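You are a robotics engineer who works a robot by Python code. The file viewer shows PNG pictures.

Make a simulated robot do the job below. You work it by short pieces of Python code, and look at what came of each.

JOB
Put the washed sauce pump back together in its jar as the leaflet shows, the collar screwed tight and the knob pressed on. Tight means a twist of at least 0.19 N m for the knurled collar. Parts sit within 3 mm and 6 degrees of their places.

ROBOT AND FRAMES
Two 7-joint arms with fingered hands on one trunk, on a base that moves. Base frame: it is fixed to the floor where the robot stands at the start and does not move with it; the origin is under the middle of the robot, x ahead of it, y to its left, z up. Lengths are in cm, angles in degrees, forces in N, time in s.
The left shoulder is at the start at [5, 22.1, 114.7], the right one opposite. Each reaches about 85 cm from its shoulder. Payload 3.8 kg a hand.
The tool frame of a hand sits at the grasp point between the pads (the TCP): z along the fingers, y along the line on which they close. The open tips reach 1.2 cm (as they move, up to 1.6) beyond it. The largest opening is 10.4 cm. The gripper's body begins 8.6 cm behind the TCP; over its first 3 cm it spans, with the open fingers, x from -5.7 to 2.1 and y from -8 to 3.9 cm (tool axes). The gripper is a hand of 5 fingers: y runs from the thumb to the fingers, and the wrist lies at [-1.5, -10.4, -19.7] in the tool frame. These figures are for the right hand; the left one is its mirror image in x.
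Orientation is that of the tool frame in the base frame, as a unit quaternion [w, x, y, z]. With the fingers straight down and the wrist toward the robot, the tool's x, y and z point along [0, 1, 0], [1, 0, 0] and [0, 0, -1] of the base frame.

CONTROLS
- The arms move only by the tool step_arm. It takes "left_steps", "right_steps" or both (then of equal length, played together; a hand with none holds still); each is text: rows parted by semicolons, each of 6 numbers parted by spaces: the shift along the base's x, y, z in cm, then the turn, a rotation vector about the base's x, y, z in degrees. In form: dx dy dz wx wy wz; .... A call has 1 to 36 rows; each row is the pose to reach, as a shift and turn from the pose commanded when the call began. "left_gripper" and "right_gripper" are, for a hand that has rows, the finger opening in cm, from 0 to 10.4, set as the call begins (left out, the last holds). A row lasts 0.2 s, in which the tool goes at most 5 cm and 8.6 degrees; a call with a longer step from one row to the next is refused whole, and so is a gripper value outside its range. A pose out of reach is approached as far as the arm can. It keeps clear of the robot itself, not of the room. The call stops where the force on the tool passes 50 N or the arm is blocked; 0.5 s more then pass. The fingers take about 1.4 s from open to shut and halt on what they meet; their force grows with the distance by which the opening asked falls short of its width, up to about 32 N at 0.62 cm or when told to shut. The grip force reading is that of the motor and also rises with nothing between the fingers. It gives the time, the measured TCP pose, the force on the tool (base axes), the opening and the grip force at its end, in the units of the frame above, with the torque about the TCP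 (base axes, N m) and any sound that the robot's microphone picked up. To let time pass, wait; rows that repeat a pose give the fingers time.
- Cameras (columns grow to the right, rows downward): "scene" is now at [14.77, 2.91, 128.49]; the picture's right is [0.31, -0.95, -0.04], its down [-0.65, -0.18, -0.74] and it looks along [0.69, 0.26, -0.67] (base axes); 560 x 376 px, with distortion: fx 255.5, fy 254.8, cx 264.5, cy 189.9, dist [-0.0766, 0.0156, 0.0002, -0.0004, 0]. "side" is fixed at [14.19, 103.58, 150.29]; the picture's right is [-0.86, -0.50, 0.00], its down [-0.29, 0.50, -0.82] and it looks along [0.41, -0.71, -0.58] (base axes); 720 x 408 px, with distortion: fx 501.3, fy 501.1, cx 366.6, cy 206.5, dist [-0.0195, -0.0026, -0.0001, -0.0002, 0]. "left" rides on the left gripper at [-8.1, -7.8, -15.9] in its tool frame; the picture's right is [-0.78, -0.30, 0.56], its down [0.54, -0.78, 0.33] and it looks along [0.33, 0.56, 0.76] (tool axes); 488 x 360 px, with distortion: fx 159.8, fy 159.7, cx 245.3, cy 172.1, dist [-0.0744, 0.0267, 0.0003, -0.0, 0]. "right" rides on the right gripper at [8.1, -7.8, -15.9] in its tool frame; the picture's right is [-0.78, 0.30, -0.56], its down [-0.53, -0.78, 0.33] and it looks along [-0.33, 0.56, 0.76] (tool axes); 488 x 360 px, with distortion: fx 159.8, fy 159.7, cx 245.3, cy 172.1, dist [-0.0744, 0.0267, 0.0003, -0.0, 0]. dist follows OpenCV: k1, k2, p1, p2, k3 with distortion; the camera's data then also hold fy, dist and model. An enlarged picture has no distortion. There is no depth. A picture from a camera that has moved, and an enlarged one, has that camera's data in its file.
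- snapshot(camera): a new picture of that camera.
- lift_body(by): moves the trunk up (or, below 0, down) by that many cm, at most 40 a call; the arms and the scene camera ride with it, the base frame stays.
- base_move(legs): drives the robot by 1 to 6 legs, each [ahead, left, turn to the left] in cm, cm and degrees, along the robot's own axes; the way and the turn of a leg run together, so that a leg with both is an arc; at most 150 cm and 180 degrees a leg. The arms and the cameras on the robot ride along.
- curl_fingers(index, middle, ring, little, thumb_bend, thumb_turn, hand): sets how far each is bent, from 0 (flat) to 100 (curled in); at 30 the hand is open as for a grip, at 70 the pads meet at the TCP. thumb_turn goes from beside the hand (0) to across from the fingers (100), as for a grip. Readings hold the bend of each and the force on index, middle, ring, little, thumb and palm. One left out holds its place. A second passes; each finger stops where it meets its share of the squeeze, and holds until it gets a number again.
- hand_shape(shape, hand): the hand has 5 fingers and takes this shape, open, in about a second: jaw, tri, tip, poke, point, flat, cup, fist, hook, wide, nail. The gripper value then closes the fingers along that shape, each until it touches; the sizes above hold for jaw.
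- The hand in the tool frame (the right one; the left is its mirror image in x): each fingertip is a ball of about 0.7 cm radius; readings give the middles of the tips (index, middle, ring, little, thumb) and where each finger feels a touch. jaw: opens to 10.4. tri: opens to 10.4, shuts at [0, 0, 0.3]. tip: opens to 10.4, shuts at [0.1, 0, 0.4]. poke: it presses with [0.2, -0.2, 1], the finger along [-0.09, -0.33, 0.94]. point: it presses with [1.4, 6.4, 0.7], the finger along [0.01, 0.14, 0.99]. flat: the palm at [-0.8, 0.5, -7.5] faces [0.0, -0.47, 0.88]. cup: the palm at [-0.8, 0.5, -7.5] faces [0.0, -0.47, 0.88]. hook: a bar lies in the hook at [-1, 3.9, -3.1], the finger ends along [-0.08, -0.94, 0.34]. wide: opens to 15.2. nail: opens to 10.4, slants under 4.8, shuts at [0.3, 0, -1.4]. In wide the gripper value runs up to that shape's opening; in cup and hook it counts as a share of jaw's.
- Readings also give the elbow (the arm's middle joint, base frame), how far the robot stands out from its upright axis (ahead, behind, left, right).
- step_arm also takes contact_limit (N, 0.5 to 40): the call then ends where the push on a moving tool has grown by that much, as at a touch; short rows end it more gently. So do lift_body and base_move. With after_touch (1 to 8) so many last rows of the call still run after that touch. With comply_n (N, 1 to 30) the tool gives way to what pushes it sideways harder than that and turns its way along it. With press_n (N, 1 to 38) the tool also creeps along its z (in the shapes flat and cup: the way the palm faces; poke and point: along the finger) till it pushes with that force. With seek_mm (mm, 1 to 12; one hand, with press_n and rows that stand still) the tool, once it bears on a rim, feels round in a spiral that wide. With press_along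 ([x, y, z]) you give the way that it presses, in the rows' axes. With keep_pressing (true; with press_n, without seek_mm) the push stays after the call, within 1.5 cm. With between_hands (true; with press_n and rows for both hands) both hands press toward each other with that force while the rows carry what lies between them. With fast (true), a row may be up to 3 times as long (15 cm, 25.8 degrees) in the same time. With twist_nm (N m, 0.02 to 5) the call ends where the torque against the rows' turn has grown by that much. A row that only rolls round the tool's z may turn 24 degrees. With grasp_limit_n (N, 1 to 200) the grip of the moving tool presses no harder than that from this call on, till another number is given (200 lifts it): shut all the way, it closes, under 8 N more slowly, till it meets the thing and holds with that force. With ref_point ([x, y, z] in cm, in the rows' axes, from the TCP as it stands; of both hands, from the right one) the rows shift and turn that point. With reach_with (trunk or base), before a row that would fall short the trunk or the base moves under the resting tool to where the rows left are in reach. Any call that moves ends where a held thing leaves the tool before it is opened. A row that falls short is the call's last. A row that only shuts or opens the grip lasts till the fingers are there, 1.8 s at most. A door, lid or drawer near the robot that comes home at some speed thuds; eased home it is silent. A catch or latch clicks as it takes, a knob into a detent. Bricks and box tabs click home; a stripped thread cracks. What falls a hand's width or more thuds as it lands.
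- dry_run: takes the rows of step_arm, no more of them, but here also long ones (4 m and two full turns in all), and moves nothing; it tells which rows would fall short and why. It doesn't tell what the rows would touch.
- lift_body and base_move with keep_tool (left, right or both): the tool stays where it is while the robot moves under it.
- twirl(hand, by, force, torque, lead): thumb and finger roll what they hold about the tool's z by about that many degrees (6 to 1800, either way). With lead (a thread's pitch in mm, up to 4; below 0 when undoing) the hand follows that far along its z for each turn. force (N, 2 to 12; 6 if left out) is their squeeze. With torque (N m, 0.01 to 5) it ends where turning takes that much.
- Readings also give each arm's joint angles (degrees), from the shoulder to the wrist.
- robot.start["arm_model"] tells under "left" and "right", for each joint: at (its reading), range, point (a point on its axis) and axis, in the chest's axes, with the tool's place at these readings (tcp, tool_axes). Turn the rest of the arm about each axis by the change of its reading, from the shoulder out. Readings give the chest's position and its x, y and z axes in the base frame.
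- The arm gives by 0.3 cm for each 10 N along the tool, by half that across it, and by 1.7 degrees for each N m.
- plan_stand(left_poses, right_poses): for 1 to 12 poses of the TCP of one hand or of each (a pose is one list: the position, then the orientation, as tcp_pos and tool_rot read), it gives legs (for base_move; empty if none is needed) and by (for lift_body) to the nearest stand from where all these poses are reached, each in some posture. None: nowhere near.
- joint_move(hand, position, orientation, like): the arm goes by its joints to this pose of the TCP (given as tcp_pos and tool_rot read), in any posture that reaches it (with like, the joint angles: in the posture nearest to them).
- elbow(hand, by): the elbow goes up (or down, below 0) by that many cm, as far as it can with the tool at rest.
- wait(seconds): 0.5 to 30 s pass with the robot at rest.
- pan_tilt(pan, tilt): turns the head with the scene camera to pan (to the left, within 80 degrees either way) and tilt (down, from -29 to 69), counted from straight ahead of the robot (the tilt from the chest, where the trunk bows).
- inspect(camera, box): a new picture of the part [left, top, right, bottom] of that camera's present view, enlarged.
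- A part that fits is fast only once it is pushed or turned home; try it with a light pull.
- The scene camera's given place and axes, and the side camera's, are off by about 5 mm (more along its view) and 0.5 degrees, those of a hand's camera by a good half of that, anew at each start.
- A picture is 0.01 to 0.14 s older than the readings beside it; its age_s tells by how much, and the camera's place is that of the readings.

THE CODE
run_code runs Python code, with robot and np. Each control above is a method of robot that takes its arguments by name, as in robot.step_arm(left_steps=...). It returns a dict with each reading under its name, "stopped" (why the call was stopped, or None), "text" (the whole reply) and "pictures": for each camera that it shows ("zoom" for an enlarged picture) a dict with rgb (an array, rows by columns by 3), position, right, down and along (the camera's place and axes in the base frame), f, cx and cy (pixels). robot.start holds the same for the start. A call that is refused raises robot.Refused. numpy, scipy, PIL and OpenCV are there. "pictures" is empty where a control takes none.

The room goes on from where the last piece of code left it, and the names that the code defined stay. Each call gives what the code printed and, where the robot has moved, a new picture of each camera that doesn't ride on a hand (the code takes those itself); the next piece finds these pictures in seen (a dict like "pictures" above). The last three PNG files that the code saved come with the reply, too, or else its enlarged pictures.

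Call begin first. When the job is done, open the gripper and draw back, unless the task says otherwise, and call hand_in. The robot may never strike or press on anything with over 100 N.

Request:
begin()

```text
The code runs in /workdir/runs/start0.
time: 0.0
left_tcp_pos: [37.69, 36.54, 113.74]
left_tool_rot: [0.0, 0.707, 0.707, 0.0]
left_force: [0.4, -0.6, 0.5]
left_wrist_torque: [0.06, -0.01, 0.01]
left_opening: 10.34
left_grasp_force: 0.0
left_shape: jaw
left_bend: [30.0, 30.0, 30.0, 30.0, 30.0, 97.0]
left_finger forces: [0.0, 0.1, 0.1, 0.0, 0.1, 0.1]
left_fingertips: [[-0.52, 5.82, 0.27], [1.11, 5.95, 0.28], [2.82, 5.99, -0.01], [4.32, 5.69, -1.91], [-0.03, -5.89, 0.17]]
left_joint angles: [15.8, 76.8, 37.7, 126.7, 85.3, -103.0, 28.9]
left_elbow: [7.96, 51.0, 110.26]
right_tcp_pos: [60.39, -2.51, 112.29]
right_tool_rot: [0.0, 0.707, 0.707, 0.0]
right_force: [-0.5, -0.2, 0.3]
right_wrist_torque: [-0.03, 0.0, -0.01]
right_opening: 10.36
right_grasp_force: 0.0
right_shape: jaw
right_bend: [30.0, 30.0, 30.0, 30.0, 30.0, 97.0]
right_finger forces: [0.0, 0.0, 0.1, 0.0, 0.0, 0.0]
right_fingertips: [[0.6, 5.8, 0.33], [-1.04, 5.85, 0.34], [-2.79, 5.9, 0.03], [-4.26, 5.75, -1.9], [0.0, -5.88, 0.16]]
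right_joint angles: [104.4, 19.2, -69.2, 79.5, -120.2, 93.3, -126.0]
right_elbow: [33.3, -29.03, 118.84]
trunk travel left (down, up): [-22.5, 23.1]
robot x, y, heading: [-0.03, 0.01, -0.3]
stands out: [68.1, 31.7, 58.1, 36.7]
chest position: [1.2, 0.05, 115.21]
chest axes: [[0.99, 0.0, -0.1411], [0.0, 1.0, -0.0001], [0.1411, 0.0001, 0.99]]
head pan, tilt: [18.5, 34.5]
at 0 s; pictures: scene, side
```

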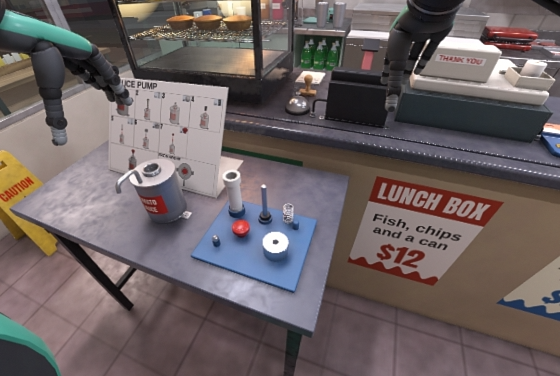

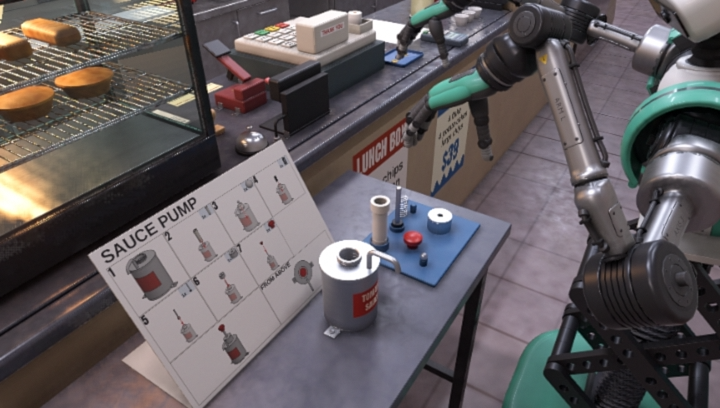

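```python
from PIL import Image
import cv2
def save(p,name):
    Image.fromarray(p['rgb'].astype('uint8')).save(name)
print(robot.start.keys())
r=robot.inspect(camera='scene',box=[100,70,240,200]); save(r['pictures']['zoom'],'a.png'); print({k:v for k,v in r['pictures']['zoom'].items() if k!='rgb'}, r['pictures']['zoom']['rgb'].shape)
r=robot.inspect(camera='side',box=[80,130,340,408]); save(r['pictures']['zoom'],'b.png')
r=robot.inspect(camera='scene',box=[185,160,325,300]); save(r['pictures']['zoom'],'c.png')
```

```text
dict_keys(['stopped', 'text', 'time', 'left_tcp_pos', 'left_tool_rot', 'left_force', 'left_wrist_torque', 'left_opening', 'left_grasp_force', 'left_shape', 'left_bend', 'left_finger forces', 'left_fingertips', 'left_joint angles', 'left_elbow', 'right_tcp_pos', 'right_tool_rot', 'right_force', 'right_wrist_torque', 'right_opening', 'right_grasp_force', 'right_shape', 'right_bend', 'right_finger forces', 'right_fingertips', 'right_joint angles', 'right_elbow', 'trunk travel left (down, up)', 'robot x, y, heading', 'stands out', 'chest position', 'chest axes', 'head pan, tilt', 'pictures', 'arm_model'])
{'position': array([ 14.77,   2.91, 128.49]), 'right': array([ 0.3146, -0.9482, -0.0447]), 'down': array([-0.6481, -0.1801, -0.74  ]), 'along': array([ 0.6936,  0.2618, -0.6712]), 'f': 702.8, 'cx': 550.5, 'cy': 346.6, 'age_s': 0.027} (375, 560, 3)
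at 0 s; pictures: a.png, b.png, c.png
```

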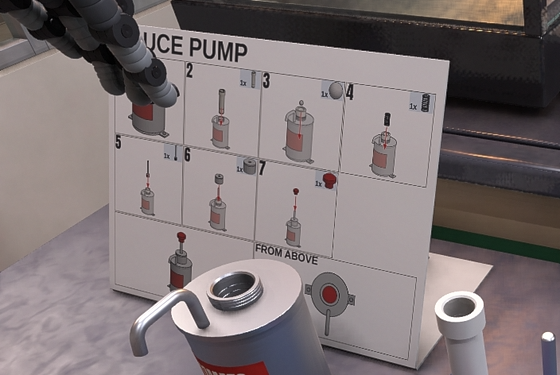

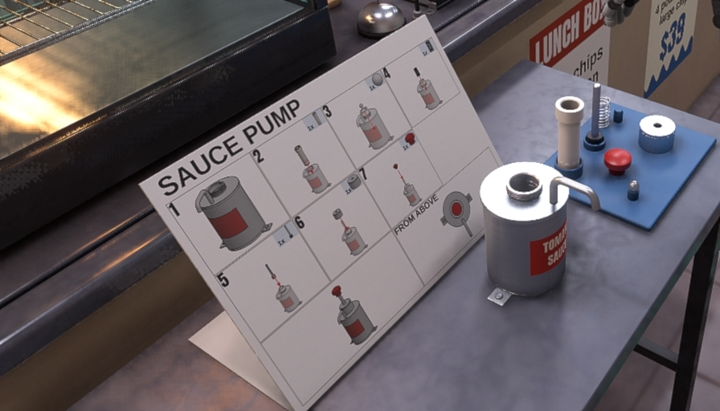

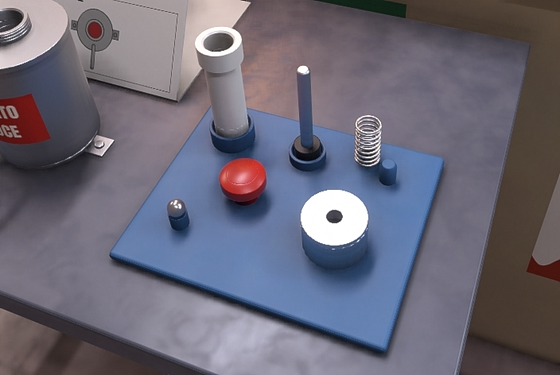

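```python
r=robot.inspect(camera='scene',box=[130,85,180,130]); save(r['pictures']['zoom'],'a.png')
r=robot.inspect(camera='scene',box=[160,85,225,135]); save(r['pictures']['zoom'],'b.png')
r=robot.inspect(camera='scene',box=[110,115,185,165]); save(r['pictures']['zoom'],'c.png')
```

```text
at 0 s; pictures: a.png, b.png, c.png
```

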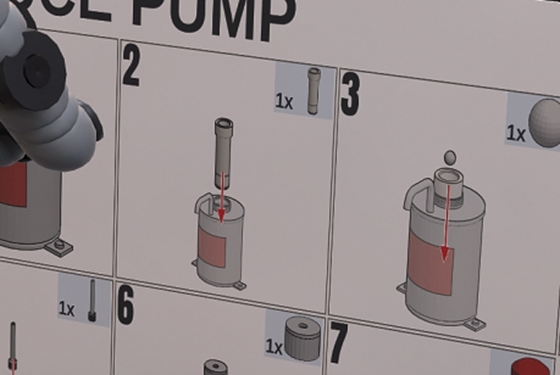

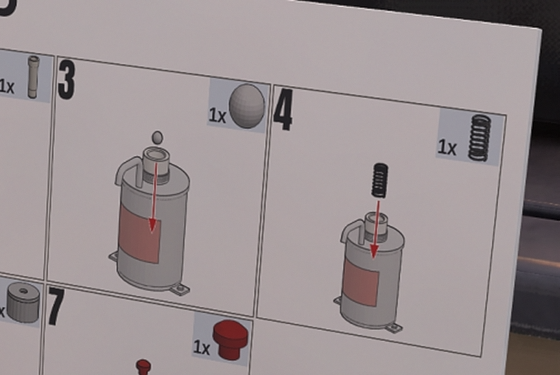

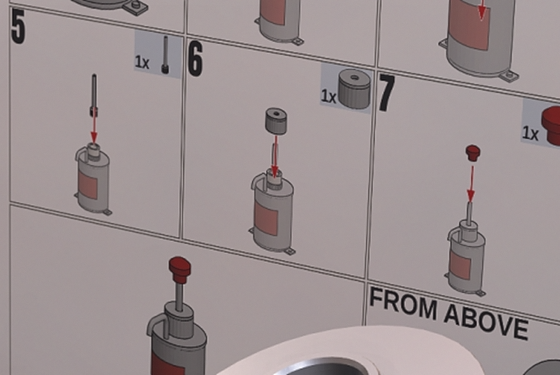

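```python
r=robot.inspect(camera='side',box=[160,170,280,270]); save(r['pictures']['zoom'],'a.png')
r=robot.inspect(camera='side',box=[150,255,270,375]); save(r['pictures']['zoom'],'b.png')
r=robot.inspect(camera='side',box=[350,180,480,280]); save(r['pictures']['zoom'],'c.png')
print(robot.start['arm_model'])
```

```text
{'left': {'at': [15.79, 76.82, 37.7, 126.75, 85.29, -102.98, 28.87], 'range': [[-66.0, 170.0], [-23.0, 147.0], [-147.0, 147.0], [2.0, 144.0], [-164.0, 164.0], [-115.0, 115.0], [-172.0, 172.0]], 'point': [[3.97, 15.2, 0.02], [3.97, 22.1, 0.02], [4.51, 30.63, -1.9], [7.55, 50.94, -4.05], [13.41, 48.56, 4.84], [23.29, 38.06, 21.85], [27.18, 38.05, 17.97]], 'axis': [[0.0, -1.0, -0.0001], [0.9622, 0.0, 0.2723], [-0.0621, -0.9737, 0.2193], [0.7983, -0.1803, -0.5747], [-0.4429, 0.4708, -0.763], [-0.3413, -0.8755, -0.3421], [-0.7084, 0.0003, 0.7058]], 'slides': [False, False, False, False, False, False, False], 'tcp': [36.41, 36.55, 3.8], 'tool_axes': [[0.0006, 1.0, 0.0001], [0.99, -0.0006, 0.141], [0.141, 0.0, -0.99]]}, 'right': {'at': [104.36, 19.19, -69.17, 79.48, -120.17, 93.33, -125.98], 'range': [[-66.0, 170.0], [-23.0, 147.0], [-147.0, 147.0], [2.0, 144.0], [-164.0, 164.0], [-115.0, 115.0], [-172.0, 172.0]], 'point': [[3.97, -15.22, 0.02], [3.97, -22.12, 0.02], [11.98, -25.0, 2.07], [31.3, -29.11, 8.11], [37.76, -22.06, 13.36], [46.08, -4.05, 23.54], [49.97, -4.05, 19.66]], 'axis': [[0.0, -1.0, -0.0001], [0.2483, 0.0001, -0.9687], [0.9149, -0.3287, 0.2345], [-0.3453, -0.336, 0.8763], [0.3728, 0.8078, 0.4566], [-0.5711, 0.5876, -0.5732], [0.7085, 0.0002, -0.7057]], 'slides': [False, False, False, False, False, False, False], 'tcp': [59.2, -2.54, 5.49], 'tool_axes': [[0.0, 1.0, 0.0002], [0.99, 0.0, 0.1411], [0.1411, 0.0002, -0.99]]}}
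at 0 s; pictures: a.png, b.png, c.png
```

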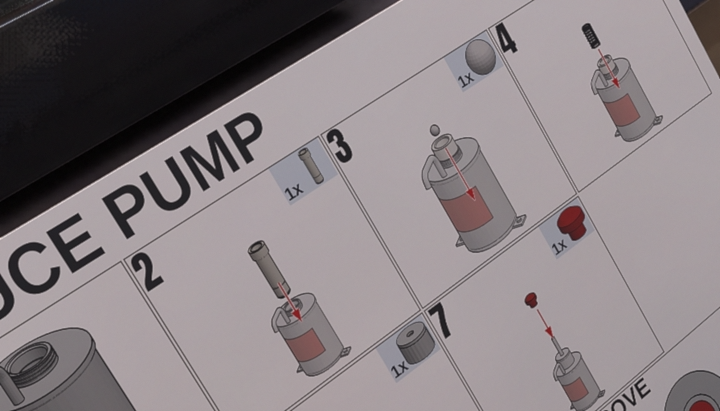

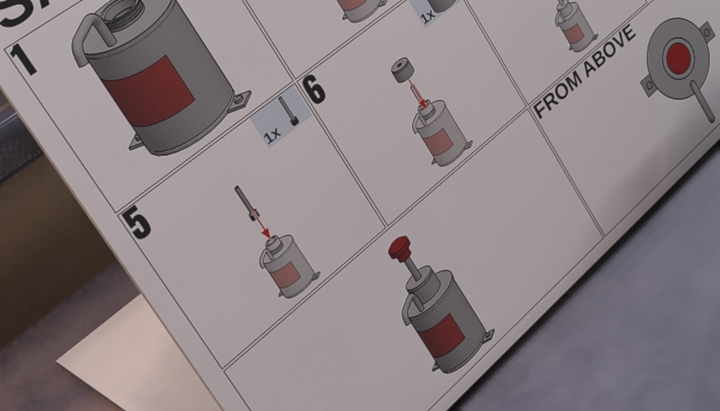

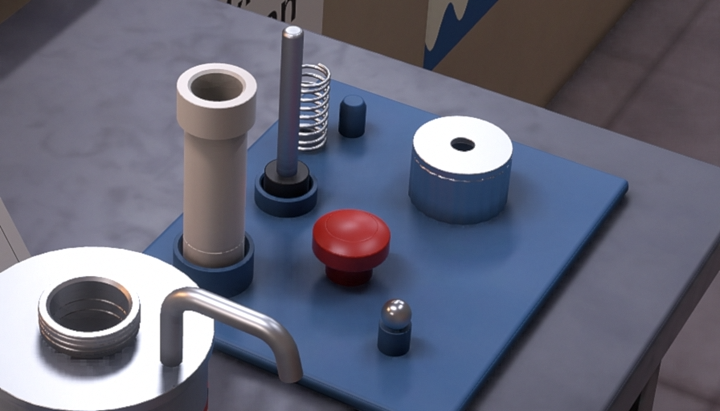

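```python
import pickle
from scipy.spatial.transform import Rotation as Rot
from scipy.optimize import least_squares
P={}
def zoom(cam,box,name):
    r=robot.inspect(camera=cam,box=list(box)); p=r['pictures']['zoom']; P[name]=p; save(p,name+'.png'); return p
def ray(p,u,v):
    if 'dist' in p and p.get('dist') is not None:
        K=np.array([[p['f'],0,p['cx']],[0,p.get('fy',p['f']),p['cy']],[0,0,1]])
        x,y=cv2.undistortPoints(np.array([[[u,v]]],float),K,np.array(p['dist'],float))[0,0]
    else:
        x=(u-p['cx'])/p['f']; y=(v-p['cy'])/p['f']
    d=x*np.array(p['right'])+y*np.array(p['down'])+np.array(p['along'])
    return np.array(p['position'],float), d/np.linalg.norm(d)
def proj(p,X):
    X=np.array(X,float)-np.array(p['position'])
    c=np.array([X@p['right'],X@p['down'],X@p['along']]).T
    if 'dist' in p and p.get('dist') is not None:
        K=np.array([[p['f'],0,p['cx']],[0,p.get('fy',p['f']),p['cy']],[0,0,1]])
        return cv2.projectPoints(c.reshape(-1,3),np.zeros(3),np.zeros(3),K,np.array(p['dist'],float))[0].reshape(c.shape[:-1]+(2,))
    return np.stack([p['cx']+p['f']*c[...,0]/c[...,2],p['cy']+p['f']*c[...,1]/c[...,2]],-1)
def tri(*obs):
    A=np.zeros((3,3));b=np.zeros(3);R=[]
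    for p,u,v in obs:
        o,d=ray(p,u,v); M=np.eye(3)-np.outer(d,d); A+=M; b+=M@o; R.append((o,M))
    X=np.linalg.solve(A,b)
    return X.round(2),[round(float(np.linalg.norm(M@(X-o))),2) for o,M in R]
def onz(p,u,v,z):
    o,d=ray(p,u,v); return (o+d*(z-o[2])/d[2]).round(2)
zoom('scene',[205,165,305,265],'s1')
zoom('scene',[110,150,200,230],'s2')
zoom('side',[310,180,450,340],'d1')
P['d0']=r['pictures']['zoom']
print({k:v for k,v in robot.start['pictures']['scene'].items() if k!='rgb'})
```

```text
{'position': array([ 14.77,   2.91, 128.49]), 'right': array([ 0.3146, -0.9482, -0.0447]), 'down': array([-0.6481, -0.1801, -0.74  ]), 'along': array([ 0.6936,  0.2618, -0.6712]), 'f': 255.5, 'cx': 264.5, 'cy': 189.9, 'fy': 254.8, 'dist': array([-0.0766,  0.0156,  0.0002, -0.0004,  0.    ]), 'model': 'radial', 'age_s': 0.027}
at 0 s; pictures: s1.png, s2.png, d1.png
```

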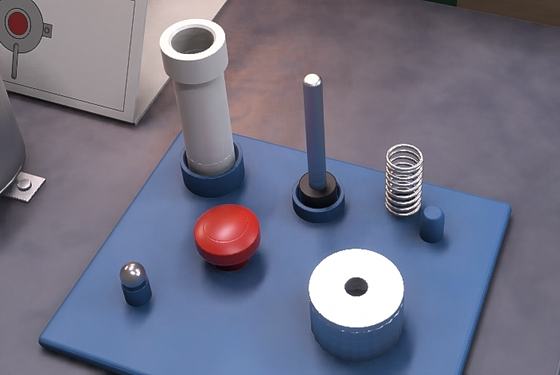

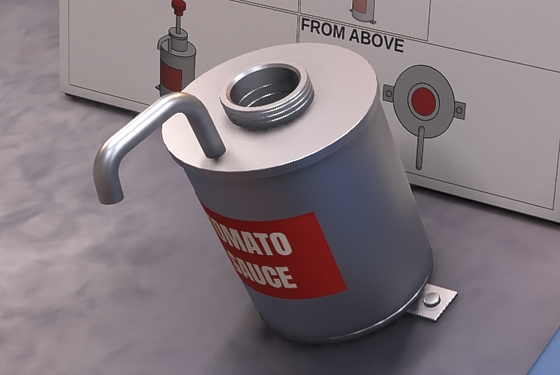

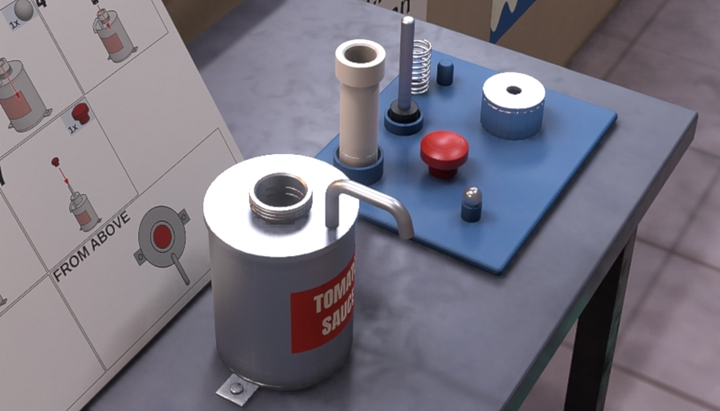

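```python
s1,s2,d0,d1=P['s1'],P['s2'],P['d0'],P['d1']
pts={'barrel':((s1,192,39),(d0,216,86)),
'rod':((s1,312,79),(d0,292,32)),
'springtop':((s1,404,154),(d0,311,73)),
'peg':((s1,432,211),(d0,352,101)),
'collar':((s1,356,286),(d0,462,144)),
'knob':((s1,227,228),(d0,351,231)),
'ball':((s1,133,275),(d0,395,314)),
'neck':((s2,264,85),(d1,281,190)),
'spout_tip':((s2,110,200),(d1,406,236)),
'spout_base':((s2,215,153),(d1,333,224)),
'matcorner':((s1,41,342),(d1,499,270)),
'matcorner2':((s1,510,205),(d0,330,81)),
}
for k,v in pts.items(): print(k,tri(*v))
```

```text
barrel (array([55.89, 26.8 , 90.63]), [0.53, 0.53])
rod (array([55.6 , 18.7 , 89.43]), [0.49, 0.49])
springtop (array([56.99, 13.09, 82.96]), [0.5, 0.5])
peg (array([55.31, 10.67, 80.  ]), [0.43, 0.43])
collar (array([47.13, 13.44, 81.5 ]), [0.36, 0.36])
knob (array([49.52, 22.9 , 80.83]), [0.43, 0.43])
ball (array([44.77, 27.41, 80.29]), [0.39, 0.39])
neck (array([51.54, 46.21, 92.25]), [0.61, 0.61])
spout_tip (array([41.46, 46.88, 92.99]), [0.5, 0.5])
spout_base (array([47.24, 46.42, 91.13]), [0.55, 0.55])
matcorner (array([40.07, 31.92, 77.84]), [0.32, 0.32])
matcorner2 (array([59.07,  6.02, 77.62]), [0.64, 0.64])
at 0 s; pictures: none, as the robot has not moved
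```

```python
def snap(cam,name):
    r=robot.snapshot(camera=cam); p=r['pictures'][cam]; P[name]=p; save(p,name+'.png'); return r
r=snap('left','l0'); print(r['text']); print(r.keys())
print({k:v for k,v in P['l0'].items() if k!='rgb'})
r=snap('right','r0')
```

```text
taken
dict_keys(['stopped', 'text', 'taken', 'pictures'])
{'position': array([ 29.84,  28.47, 129.69]), 'right': array([-0.2958, -0.7762, -0.5568]), 'down': array([-0.7764,  0.5349, -0.3333]), 'along': array([ 0.5566,  0.3336, -0.7609]), 'f': 159.8, 'cx': 245.3, 'cy': 172.1, 'fy': 159.7, 'dist': array([-0.0744,  0.0267,  0.0003, -0.    ,  0.    ]), 'model': 'radial', 'age_s': 0.048}
at 0 s; pictures: l0.png, r0.png
```

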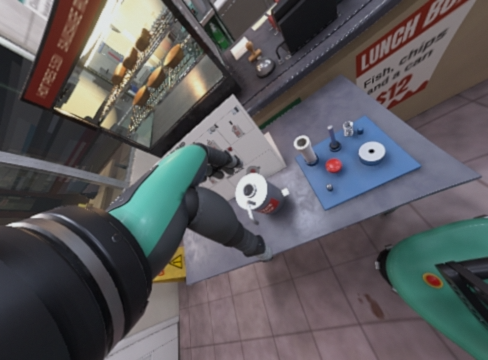

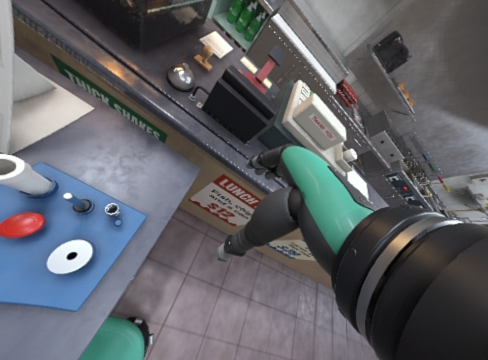

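```python
sc=robot.start['pictures']['scene']; sd=robot.start['pictures']['side']
print('leaf top right',tri((sc,228,88),(sd,281,140)))
print('leaf bot left',tri((sc,108,170),(sd,193,408)))
print('leaf bot right',onz(sc,217,198,77.3))
print('leaf top left', onz(sd,89,254,103))
for uv in [(12,209),(312,335),(349,177),(107,142)]: print('table',onz(sc,*uv,77.3))
Q0=Rot.from_quat([0.70710678,0.70710678,0,0])
def R_of(q): return Rot.from_quat([q[1],q[2],q[3],q[0]])
def q_of(R): q=R.as_quat(); return [float(q[3]),float(q[0]),float(q[1]),float(q[2])]
def RZ(a): return Rot.from_euler('z',a,degrees=True)
def ori(yaw=0,tx=0,ty=0): return Rot.from_rotvec(np.radians([tx,ty,0]))*RZ(yaw)*Q0
last={'r':robot.start}
def pose(h='left'):
    r=last['r']; return np.array(r[h+'_tcp_pos'],float), R_of(r[h+'_tool_rot'])
def fmt(rows): return '; '.join(' '.join('%.3f'%x for x in row) for row in rows)
def rows_to(h,pos,R=None,step=3.0,ang=7.0):
    p0,R0=pose(h)
    if R is None: R=R0
    d=np.array(pos,float)-p0; w=np.degrees((R*R0.inv()).as_rotvec())
    n=int(max(1,np.ceil(np.linalg.norm(d)/step),np.ceil(np.linalg.norm(w)/ang)))
    return [np.r_[d,w]*(i+1)/n for i in range(n)]
for pos in [(51.5,46,95),(51.5,46,108),(56,27,89),(45,27,80),(57,13,82),(47,13,80)]:
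    for yaw in [-60,-30,0,30,60]:
        rows=rows_to('left',pos,ori(yaw),step=5,ang=8)
        r=robot.dry_run(left_steps=fmt(rows))
        print(pos,yaw,r['text'][:150].replace('\n',' | '))
```

```text
leaf top right (array([ 74.67,  34.27, 103.75]), [0.73, 0.73])
leaf bot left (array([61.37, 77.49, 78.6 ]), [0.16, 0.16])
leaf bot right [60.58 35.18 77.3 ]
leaf top left [ 76.66  76.24 103.  ]
table [37.94 96.55 77.3 ]
table [32.    1.77 77.3 ]
table [80.44 -0.68 77.3 ]
table [78.28 95.12 77.3 ]
(51.5, 46, 95) -60 every row is in reach | left fingertips at the last pose, as now bent (base frame): [[53.9, 40.7, 94.8], [55.4, 41.5, 94.7], [56.9, 42.2, 95.1], [58.1, 
(51.5, 46, 95) -30 every row is in reach | left fingertips at the last pose, as now bent (base frame): [[56.2, 42.6, 94.8], [57.2, 44.0, 94.7], [58.1, 45.4, 95.1], [58.6, 
(51.5, 46, 95) 0 every row is in reach | left fingertips at the last pose, as now bent (base frame): [[57.3, 45.4, 94.8], [57.4, 47.1, 94.7], [57.5, 48.8, 95.1], [57.2, 
(51.5, 46, 95) 30 every row is in reach | left fingertips at the last pose, as now bent (base frame): [[56.8, 48.4, 94.8], [56.1, 49.9, 94.7], [55.3, 51.4, 95.1], [54.3, 
(51.5, 46, 95) 60 every row is in reach | left fingertips at the last pose, as now bent (base frame): [[54.9, 50.7, 94.8], [53.5, 51.7, 94.7], [52.1, 52.6, 95.1], [50.6, 
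(51.5, 46, 108) -60 every row is in reach | left fingertips at the last pose, as now bent (base frame): [[53.9, 40.7, 107.8], [55.4, 41.5, 107.7], [56.9, 42.2, 108.1], [58.
(51.5, 46, 108) -30 every row is in reach | left fingertips at the last pose, as now bent (base frame): [[56.2, 42.6, 107.8], [57.2, 44.0, 107.7], [58.1, 45.4, 108.1], [58.
(51.5, 46, 108) 0 every row is in reach | left fingertips at the last pose, as now bent (base frame): [[57.3, 45.4, 107.8], [57.4, 47.1, 107.7], [57.5, 48.8, 108.1], [57.
(51.5, 46, 108) 30 every row is in reach | left fingertips at the last pose, as now bent (base frame): [[56.8, 48.4, 107.8], [56.1, 49.9, 107.7], [55.3, 51.4, 108.1], [54.
(51.5, 46, 108) 60 every row is in reach | left fingertips at the last pose, as now bent (base frame): [[54.9, 50.7, 107.8], [53.5, 51.7, 107.7], [52.1, 52.6, 108.1], [50.
(56, 27, 89) -60 every row is in reach | left fingertips at the last pose, as now bent (base frame): [[58.4, 21.7, 88.8], [59.9, 22.5, 88.7], [61.4, 23.2, 89.1], [62.6, 
(56, 27, 89) -30 every row is in reach | left fingertips at the last pose, as now bent (base frame): [[60.7, 23.6, 88.8], [61.7, 25.0, 88.7], [62.6, 26.4, 89.1], [63.1, 
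(56, 27, 89) 0 every row is in reach | left fingertips at the last pose, as now bent (base frame): [[61.8, 26.4, 88.8], [61.9, 28.1, 88.7], [62.0, 29.8, 89.1], [61.7, 
(56, 27, 89) 30 every row is in reach | left fingertips at the last pose, as now bent (base frame): [[61.3, 29.4, 88.8], [60.6, 30.9, 88.7], [59.8, 32.4, 89.1], [58.8, 
(56, 27, 89) 60 every row is in reach | left fingertips at the last pose, as now bent (base frame): [[59.4, 31.7, 88.8], [58.0, 32.7, 88.7], [56.6, 33.6, 89.1], [55.1, 
(45, 27, 80) -60 every row is in reach | left fingertips at the last pose, as now bent (base frame): [[47.4, 21.7, 79.8], [48.9, 22.5, 79.7], [50.4, 23.2, 80.1], [51.6, 
(45, 27, 80) -30 every row is in reach | left fingertips at the last pose, as now bent (base frame): [[49.7, 23.6, 79.8], [50.7, 25.0, 79.7], [51.6, 26.4, 80.1], [52.1, 
(45, 27, 80) 0 every row is in reach | left fingertips at the last pose, as now bent (base frame): [[50.8, 26.4, 79.8], [50.9, 28.1, 79.7], [51.0, 29.8, 80.1], [50.7, 
(45, 27, 80) 30 every row is in reach | left fingertips at the last pose, as now bent (base frame): [[50.3, 29.4, 79.8], [49.6, 30.9, 79.7], [48.8, 32.4, 80.1], [47.8, 
(45, 27, 80) 60 every row is in reach | left fingertips at the last pose, as now bent (base frame): [[48.4, 31.7, 79.8], [47.0, 32.7, 79.7], [45.6, 33.6, 80.1], [44.1, 
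(57, 13, 82) -60 every row is in reach | left fingertips at the last pose, as now bent (base frame): [[59.4, 7.7, 81.8], [60.9, 8.5, 81.7], [62.4, 9.2, 82.1], [63.6, 10.
(57, 13, 82) -30 every row is in reach | left fingertips at the last pose, as now bent (base frame): [[61.7, 9.6, 81.8], [62.7, 11.0, 81.7], [63.6, 12.4, 82.1], [64.1, 1
(57, 13, 82) 0 every row is in reach | left fingertips at the last pose, as now bent (base frame): [[62.8, 12.4, 81.8], [62.9, 14.1, 81.7], [63.0, 15.8, 82.1], [62.7, 
(57, 13, 82) 30 every row is in reach | left fingertips at the last pose, as now bent (base frame): [[62.3, 15.4, 81.8], [61.6, 16.9, 81.7], [60.8, 18.4, 82.1], [59.8, 
(57, 13, 82) 60 every row is in reach | left fingertips at the last pose, as now bent (base frame): [[60.4, 17.7, 81.8], [59.0, 18.7, 81.7], [57.6, 19.6, 82.1], [56.1, 
(47, 13, 80) -60 every row is in reach | left fingertips at the last pose, as now bent (base frame): [[49.4, 7.7, 79.8], [50.9, 8.5, 79.7], [52.4, 9.2, 80.1], [53.6, 10.
(47, 13, 80) -30 every row is in reach | left fingertips at the last pose, as now bent (base frame): [[51.7, 9.6, 79.8], [52.7, 11.0, 79.7], [53.6, 12.4, 80.1], [54.1, 1
(47, 13, 80) 0 every row is in reach | left fingertips at the last pose, as now bent (base frame): [[52.8, 12.4, 79.8], [52.9, 14.1, 79.7], [53.0, 15.8, 80.1], [52.7, 
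(47, 13, 80) 30 every row is in reach | left fingertips at the last pose, as now bent (base frame): [[52.3, 15.4, 79.8], [51.6, 16.9, 79.7], [50.8, 18.4, 80.1], [49.8, 
(47, 13, 80) 60 left hand would fall short: row 8, 9 (row 8: joint 1, 2 at its end (1 is at the shoulder); short by 0.4 cm and 0.0 degrees; another posture of the arm
at 0 s; pictures: scene, side
```

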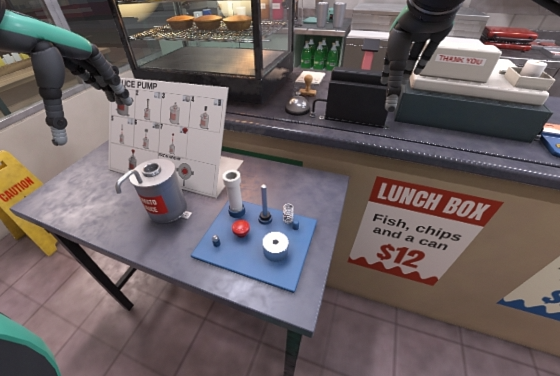

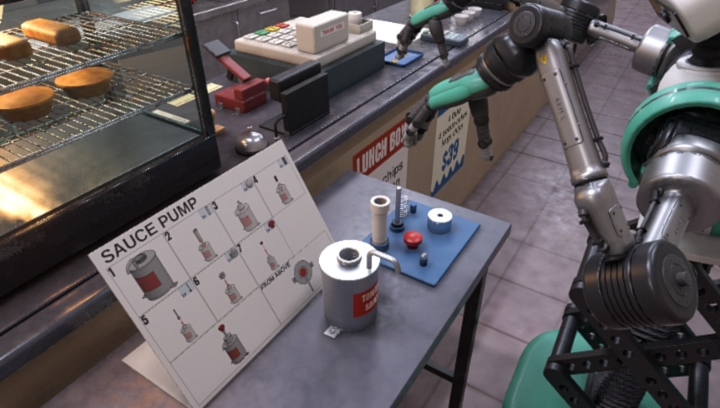

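```python
def show(r,h='left',extra=()):
    keys=['tcp_pos','tool_rot','force','wrist_torque','opening','grasp_force','finger forces']+list(extra)
    print('t',r.get('time'),'stopped',r.get('stopped'),'|',' '.join(f"{k}={r.get(h+'_'+k)}" for k in keys), {k:r[k] for k in r if 'sound' in k or 'heard' in k})
def do(f,h='left',quiet=False,**kw):
    r=getattr(robot,f)(**kw); last['r']=r
    if not quiet: show(r,h)
    return r
def step(rows,h='left',grip=None,quiet=False,**kw):
    a={h+'_steps':fmt(rows)}
    if grip is not None: a[h+'_gripper']=grip
    a.update(kw)
    return do('step_arm',h,quiet,**a)
def go(pos,R=None,h='left',st=3.0,ang=7.0,**kw):
    return step(rows_to(h,pos,R,st,ang),h,**kw)
def box_for(p,X,half):
    u,v=proj(p,np.array(X,float)); H,W=p['rgb'].shape[:2]
    hw=half; hh=half*H/W
    u=min(max(u,hw),W-hw); v=min(max(v,hh),H-hh)
    return [int(round(u-hw)),int(round(v-hh)),int(round(u+hw)),int(round(v+hh))]
def look(name,X,half=45,cam='left'):
    p=robot.snapshot(camera=cam)['pictures'][cam]; P[name+'_full']=p
    z=zoom(cam,box_for(p,X,half),name)
    if cam in('left','right'):
        z['tcp'],z['R']=pose(cam)
    return z
r=go((50,-16,113),h='right')
r=go((48,30,103),ori(0))
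print(r['text'])
look('c1',(50,20,83),70); look('c1j',(50,46,90),45); save(P['c1_full'],'f.png')
```

```text
t 1.8 stopped None | tcp_pos=[50.19, -16.07, 112.96] tool_rot=[0.0, 0.707, 0.707, 0.0] force=[-0.7, 0.1, 0.0] wrist_torque=[0.0, 0.0, 0.02] opening=10.37 grasp_force=0.1 finger forces=[0.0, 0.0, 0.0, 0.0, 0.0, 0.0] {}
t 3.6 stopped None | tcp_pos=[47.95, 29.97, 103.06] tool_rot=[-0.001, 0.707, 0.707, 0.0] force=[-0.1, 0.8, 0.2] wrist_torque=[0.01, 0.02, -0.01] opening=10.34 grasp_force=0.0 finger forces=[0.0, 0.0, 0.0, 0.0, 0.0, 0.0] {}
time: 3.6
left_tcp_pos: [47.95, 29.97, 103.06]
left_tool_rot: [-0.001, 0.707, 0.707, 0.0]
left_force: [-0.1, 0.8, 0.2]
left_wrist_torque: [0.01, 0.02, -0.01]
left_opening: 10.34
left_grasp_force: 0.0
left_shape: jaw
left_bend: [30.0, 30.0, 30.0, 30.0, 30.0, 97.0]
left_finger forces: [0.0, 0.0, 0.0, 0.0, 0.0, 0.0]
left_fingertips: [[-0.52, 5.82, 0.27], [1.11, 5.95, 0.28], [2.82, 5.99, -0.01], [4.32, 5.69, -1.91], [-0.03, -5.89, 0.17]]
left_joint angles: [-4.3, 109.1, 20.3, 123.2, 83.6, -57.7, 46.3]
left_elbow: [9.99, 49.22, 124.39]
right_tcp_pos: [50.14, -16.03, 113.01]
right_tool_rot: [0.0, 0.707, 0.707, 0.0]
right_force: [-0.4, -0.5, -0.1]
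right_wrist_torque: [-0.01, -0.04, -0.04]
right_opening: 10.37
right_grasp_force: 0.1
right_shape: jaw
right_bend: [30.0, 30.0, 30.0, 30.0, 30.0, 97.0]
right_finger forces: [0.0, 0.0, 0.0, 0.1, 0.0, 0.1]
right_fingertips: [[0.6, 5.8, 0.33], [-1.04, 5.85, 0.34], [-2.79, 5.9, 0.03], [-4.26, 5.75, -1.9], [0.0, -5.88, 0.16]]
right_joint angles: [100.2, 50.0, -60.7, 112.8, -109.6, 99.3, -124.4]
right_elbow: [25.76, -42.74, 116.77]
left joints allow a turn about the tool's z of: [190.0, -140.0]
trunk travel left (down, up): [-22.5, 23.1]
robot x, y, heading: [-0.03, 0.01, -0.3]
stands out: [57.7, 31.7, 57.1, 50.3]
chest position: [1.16, 0.07, 115.21]
chest axes: [[0.9901, 0.0, -0.1407], [0.0, 1.0, -0.0003], [0.1407, 0.0003, 0.9901]]
head pan, tilt: [18.5, 34.5]
at 4 s; pictures: scene, side, c1.png, c1j.png, f.png
```

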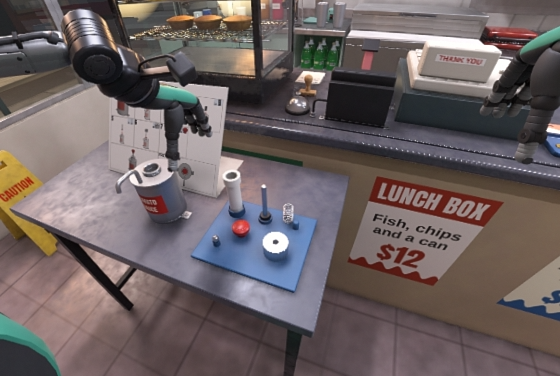

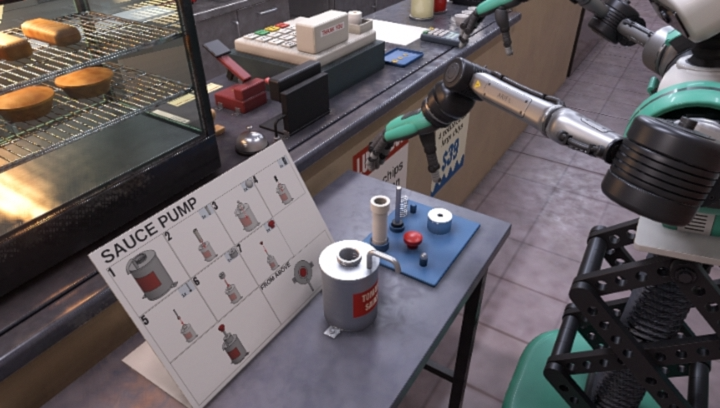

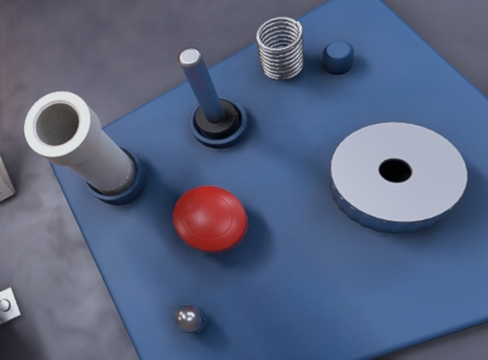

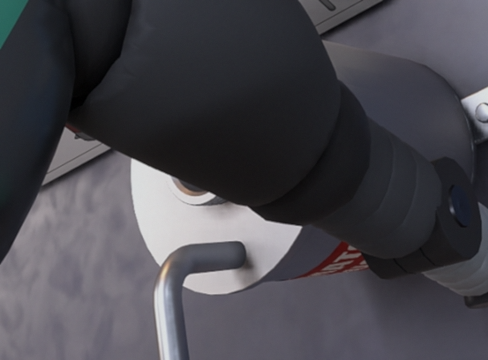

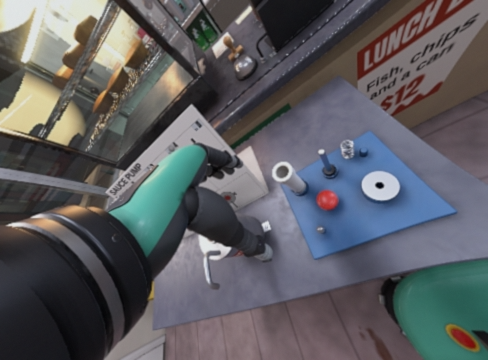

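```python
go((42,20,100),ori(-45)); look('c2',(50,20,83),70)
go((50,12,100),ori(-45,0,0)); look('c3',(50,20,83),70)
go((50,28,100),ori(35)); look('c4',(50,20,83),70)
go((45,20,101),ori(0,0,-20)); look('c5',(50,20,83),70)
def mosaic(names,out,cols=2):
    ims=[P[n]['rgb'] for n in names]
    H=max(i.shape[0] for i in ims); W=max(i.shape[1] for i in ims)
    rows=(len(ims)+cols-1)//cols; M=np.zeros((H*rows,W*cols,3),'uint8')
    for k,i in enumerate(ims): M[(k//cols)*H:(k//cols)*H+i.shape[0],(k%cols)*W:(k%cols)*W+i.shape[1]]=i
    Image.fromarray(M).save(out)
mosaic(['c2','c3','c4','c5'],'m.png')
```

```text
t 5.4 stopped None | tcp_pos=[42.1, 19.88, 100.13] tool_rot=[-0.001, 0.925, 0.381, 0.003] force=[-0.3, -1.3, 0.7] wrist_torque=[0.0, 0.01, 0.01] opening=10.34 grasp_force=0.0 finger forces=[0.0, 0.0, 0.1, 0.1, 0.0, 0.0] {}
t 6.7 stopped None | tcp_pos=[49.85, 12.01, 99.93] tool_rot=[0.001, 0.924, 0.382, -0.003] force=[0.4, -1.0, -0.4] wrist_torque=[0.0, -0.01, 0.05] opening=10.34 grasp_force=0.1 finger forces=[0.1, 0.0, 0.0, 0.0, 0.0, 0.0] {}
t 9.6 stopped None | tcp_pos=[50.03, 28.12, 99.99] tool_rot=[0.004, 0.459, 0.889, -0.002] force=[-0.8, -0.4, 0.2] wrist_torque=[-0.02, -0.02, 0.0] opening=10.34 grasp_force=0.0 finger forces=[0.1, 0.0, 0.1, 0.0, 0.1, 0.1] {}
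t 11.1 stopped None | tcp_pos=[46.0, 21.27, 100.77] tool_rot=[0.1, 0.665, 0.732, 0.107] force=[-1.0, -0.4, 0.8] wrist_torque=[-0.05, -0.01, 0.0] opening=10.34 grasp_force=0.0 finger forces=[0.0, 0.0, 0.1, 0.0, 0.0, 0.1] {}
at 11 s; pictures: scene, side, c4.png, c5.png, m.png
```

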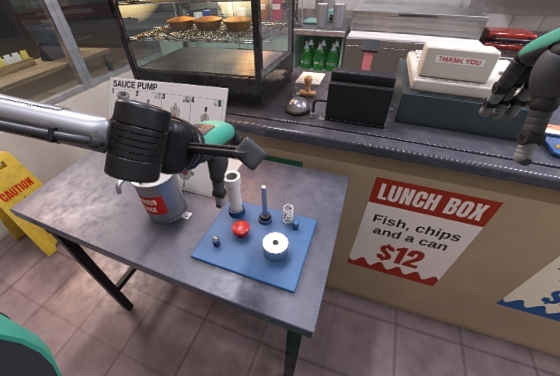

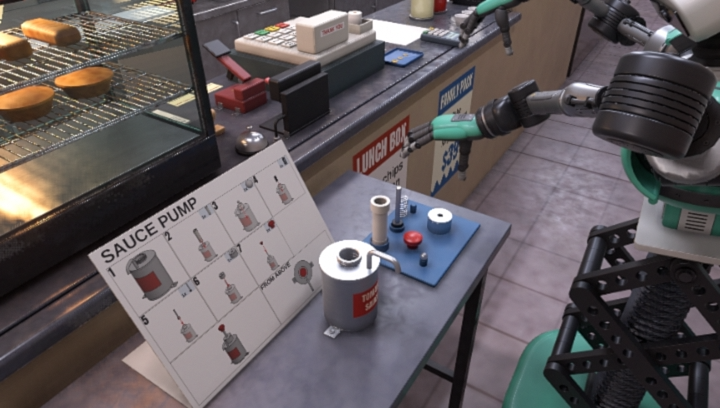

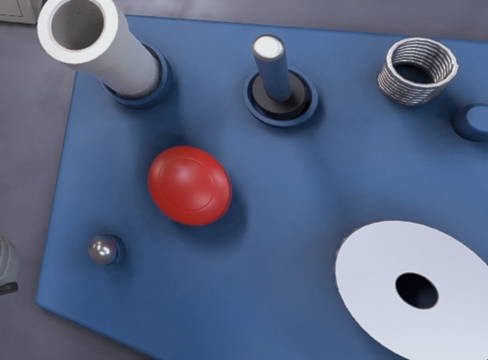

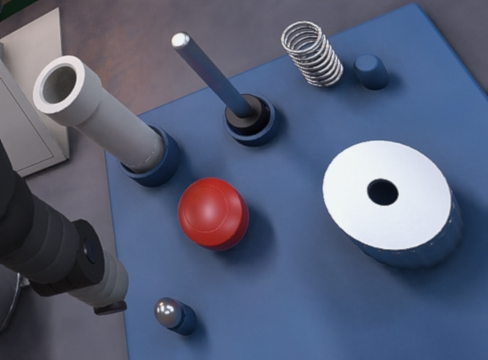

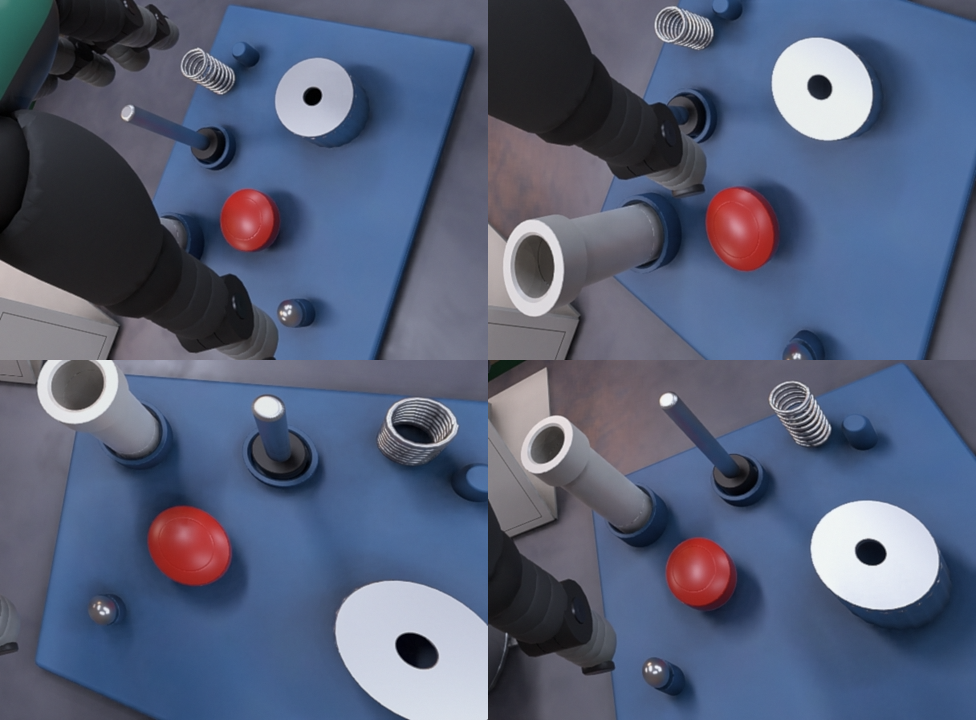

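```python
print(last['r']['text'][:600])
go((46,40,104),ori(0)); look('j1',(51.5,46,91),42); look('c6',(50,20,83),70)
go((48,52,102),ori(0)); look('j2',(51.5,46,91),42)
go((50,52,102),ori(40)); look('j3',(51.5,46,91),42)
go((46,50,102),ori(-40)); look('j4',(51.5,46,91),42);  look('c7',(50,20,83),70)
mosaic(['j1','j2','j3','j4','c6','c7'],'m.png')
import os
for f in ['c6','c7','j1','j2','j3','j4']: os.remove(f+'.png')
```

```text
time: 11.1
left_tcp_pos: [46.0, 21.27, 100.77]
left_tool_rot: [0.1, 0.665, 0.732, 0.107]
left_force: [-1.0, -0.4, 0.8]
left_wrist_torque: [-0.05, -0.01, 0.0]
left_opening: 10.34
left_grasp_force: 0.0
left_shape: jaw
left_bend: [30.0, 30.0, 30.0, 30.0, 30.0, 97.0]
left_finger forces: [0.0, 0.0, 0.1, 0.0, 0.0, 0.1]
left_fingertips: [[-0.52, 5.82, 0.27], [1.11, 5.95, 0.28], [2.82, 5.99, -0.01], [4.32, 5.69, -1.91], [-0.03, -5.89, 0.17]]
left_joint angles: [-10.5, 122.2, 20.6, 143.7, 46.8, -57.0, 98.4]
left_elbow: [13.04, 46.11, 129.37]
left hand out of reach, approached as far as the arm can: row
t 13.0 stopped None | tcp_pos=[45.81, 40.06, 103.98] tool_rot=[0.003, 0.706, 0.708, 0.001] force=[-0.2, -0.2, -0.3] wrist_torque=[0.02, -0.03, 0.01] opening=10.34 grasp_force=0.0 finger forces=[0.0, 0.0, 0.1, 0.1, 0.0, 0.1] {}
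t 14.6 stopped None | tcp_pos=[48.13, 51.91, 102.06] tool_rot=[-0.002, 0.706, 0.708, -0.004] force=[0.5, 0.6, 0.5] wrist_torque=[0.01, 0.01, 0.01] opening=10.34 grasp_force=0.1 finger forces=[0.1, 0.0, 0.0, 0.0, 0.0, 0.0] {}
t 16.2 stopped None | tcp_pos=[49.88, 51.88, 102.04] tool_rot=[-0.002, 0.423, 0.906, 0.003] force=[0.5, 0.0, 0.5] wrist_torque=[-0.01, -0.01, 0.01] opening=10.34 grasp_force=0.1 finger forces=[0.1, 0.1, 0.1, 0.0, 0.1, 0.0] {}
t 19.2 stopped None | tcp_pos=[46.09, 50.26, 101.91] tool_rot=[0.002, 0.907, 0.421, 0.0] force=[0.5, 0.0, 0.4] wrist_torque=[0.03, -0.01, 0.01] opening=10.34 grasp_force=0.0 finger forces=[0.0, 0.1, 0.0, 0.0, 0.1, 0.0] {}
at 19 s; pictures: scene, side, m.png
```

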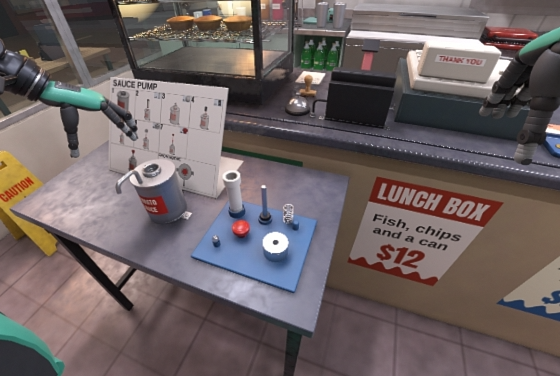

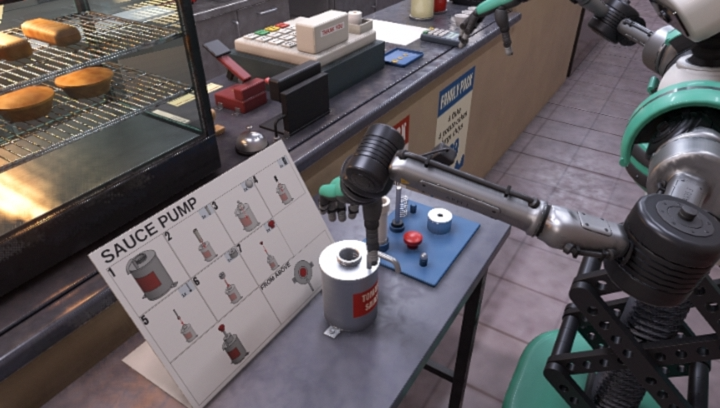

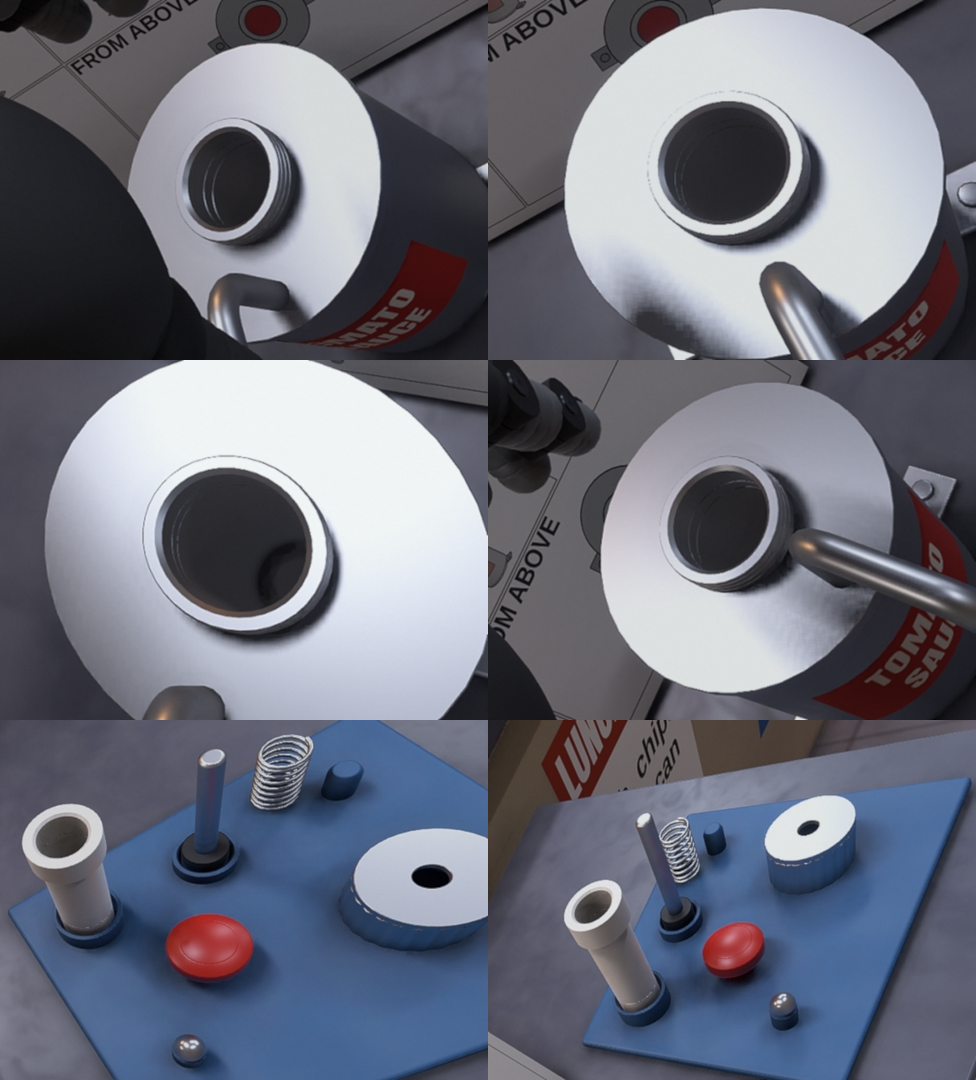

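```python
obs={'c1':dict(barrel=(57,124),rod=(189.5,56.5),collar=(395,170.5),ball=(189,318),spring=(280,33)),
'c2':dict(rod=(128,113),collar=(312.5,96),ball=(290.5,312),spring=(194,61)),
'c3':dict(barrel=(45,267),collar=(331,87),spring=(181,22)),
'c4':dict(barrel=(78,23),rod=(267,46),collar=(417,290.5),ball=(104,250)),
'c5':dict(barrel=(59,84),rod=(180,39.5),collar=(382,192),ball=(168,311),spring=(301,38)),
'c6':dict(barrel=(63,115),rod=(212,36),collar=(431.5,157),ball=(188,328)),
'c7':dict(barrel=(105,186),rod=(155,98),collar=(320,107.5),ball=(295,283)),
'j1':dict(neck=(227,178)),'j2':dict(neck=(238,163)),'j3':dict(neck=(234,181)),'j4':dict(neck=(230,161))}
X0={k:tri(*v)[0] for k,v in pts.items()}; X0['spring']=X0['springtop']
def corr(p,d):
    M=np.array([p['right'],p['down'],p['along']],float).T
    U,_,Vt=np.linalg.svd(M); M=U@Vt
    q=dict(p); q['position']=np.array(p['position'])+M@d[:3]
    M2=M@Rot.from_rotvec(np.radians(d[3:6])).as_matrix()
    q['right'],q['down'],q['along']=M2.T
    return q
names=['barrel','rod','collar','ball','spring','neck']
views=list(obs)
def res(x):
    d=x[:6]; X=dict(zip(names,x[6:6+3*len(names)].reshape(-1,3))); E=x[6+3*len(names):].reshape(-1,6)
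    out=[d[:3]/0.3,d[3:]/0.3]
    for v,e in zip(views,E):
        p=corr(P[v],d+e); out+= [e[:3]/0.04,e[3:]/0.1]
        for k,uv in obs[v].items(): out.append((proj(p,X[k])-uv)/(2.5 if k=='spring' else 1.0))
    return np.concatenate(out)
x0=np.r_[np.zeros(6),np.concatenate([X0[k] for k in names]),np.zeros(6*len(views))]
s=least_squares(res,x0); cov=np.linalg.inv(s.jac.T@s.jac); sd_=np.sqrt(np.diag(cov))
print(s.cost, s.x[:6].round(2), sd_[:6].round(2))
DL=s.x[:6].copy(); X={}
for i,k in enumerate(names): X[k]=s.x[6+3*i:9+3*i]; print(k,X[k].round(2),sd_[6+3*i:9+3*i].round(2))
print(s.x[6+3*len(names):].reshape(-1,6).round(2))
```

```text
11.50621000883709 [-0.05  0.02  0.12  0.04  0.03 -0.09] [0.15 0.13 0.18 0.17 0.18 0.13]
barrel [55.43 26.62 91.37] [0.07 0.07 0.23]
rod [55.14 18.69 90.43] [0.08 0.07 0.23]
collar [46.79 13.36 82.58] [0.08 0.07 0.24]
ball [44.47 27.04 81.14] [0.06 0.07 0.24]
spring [56.61 13.04 83.84] [0.29 0.12 0.49]
neck [51.17 45.79 92.74] [0.07 0.06 0.26]
[[ 0.   -0.02  0.    0.06  0.   -0.01]
 [ 0.01  0.02 -0.01 -0.08  0.05  0.01]
 [-0.01 -0.    0.    0.02 -0.02  0.05]
 [ 0.01  0.01 -0.    0.01 -0.02  0.02]
 [-0.01 -0.01 -0.   -0.   -0.03 -0.04]
 [ 0.01  0.    0.01 -0.04  0.05 -0.07]
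 [-0.01  0.    0.   -0.   -0.02  0.01]
 [ 0.   -0.01  0.    0.04  0.02 -0.  ]
 [-0.01  0.03  0.   -0.08 -0.02  0.03]
 [-0.   -0.    0.    0.01 -0.01 -0.  ]
 [-0.   -0.02  0.    0.06 -0.   -0.01]]
at 19 s; pictures: none, as the robot has not moved
```

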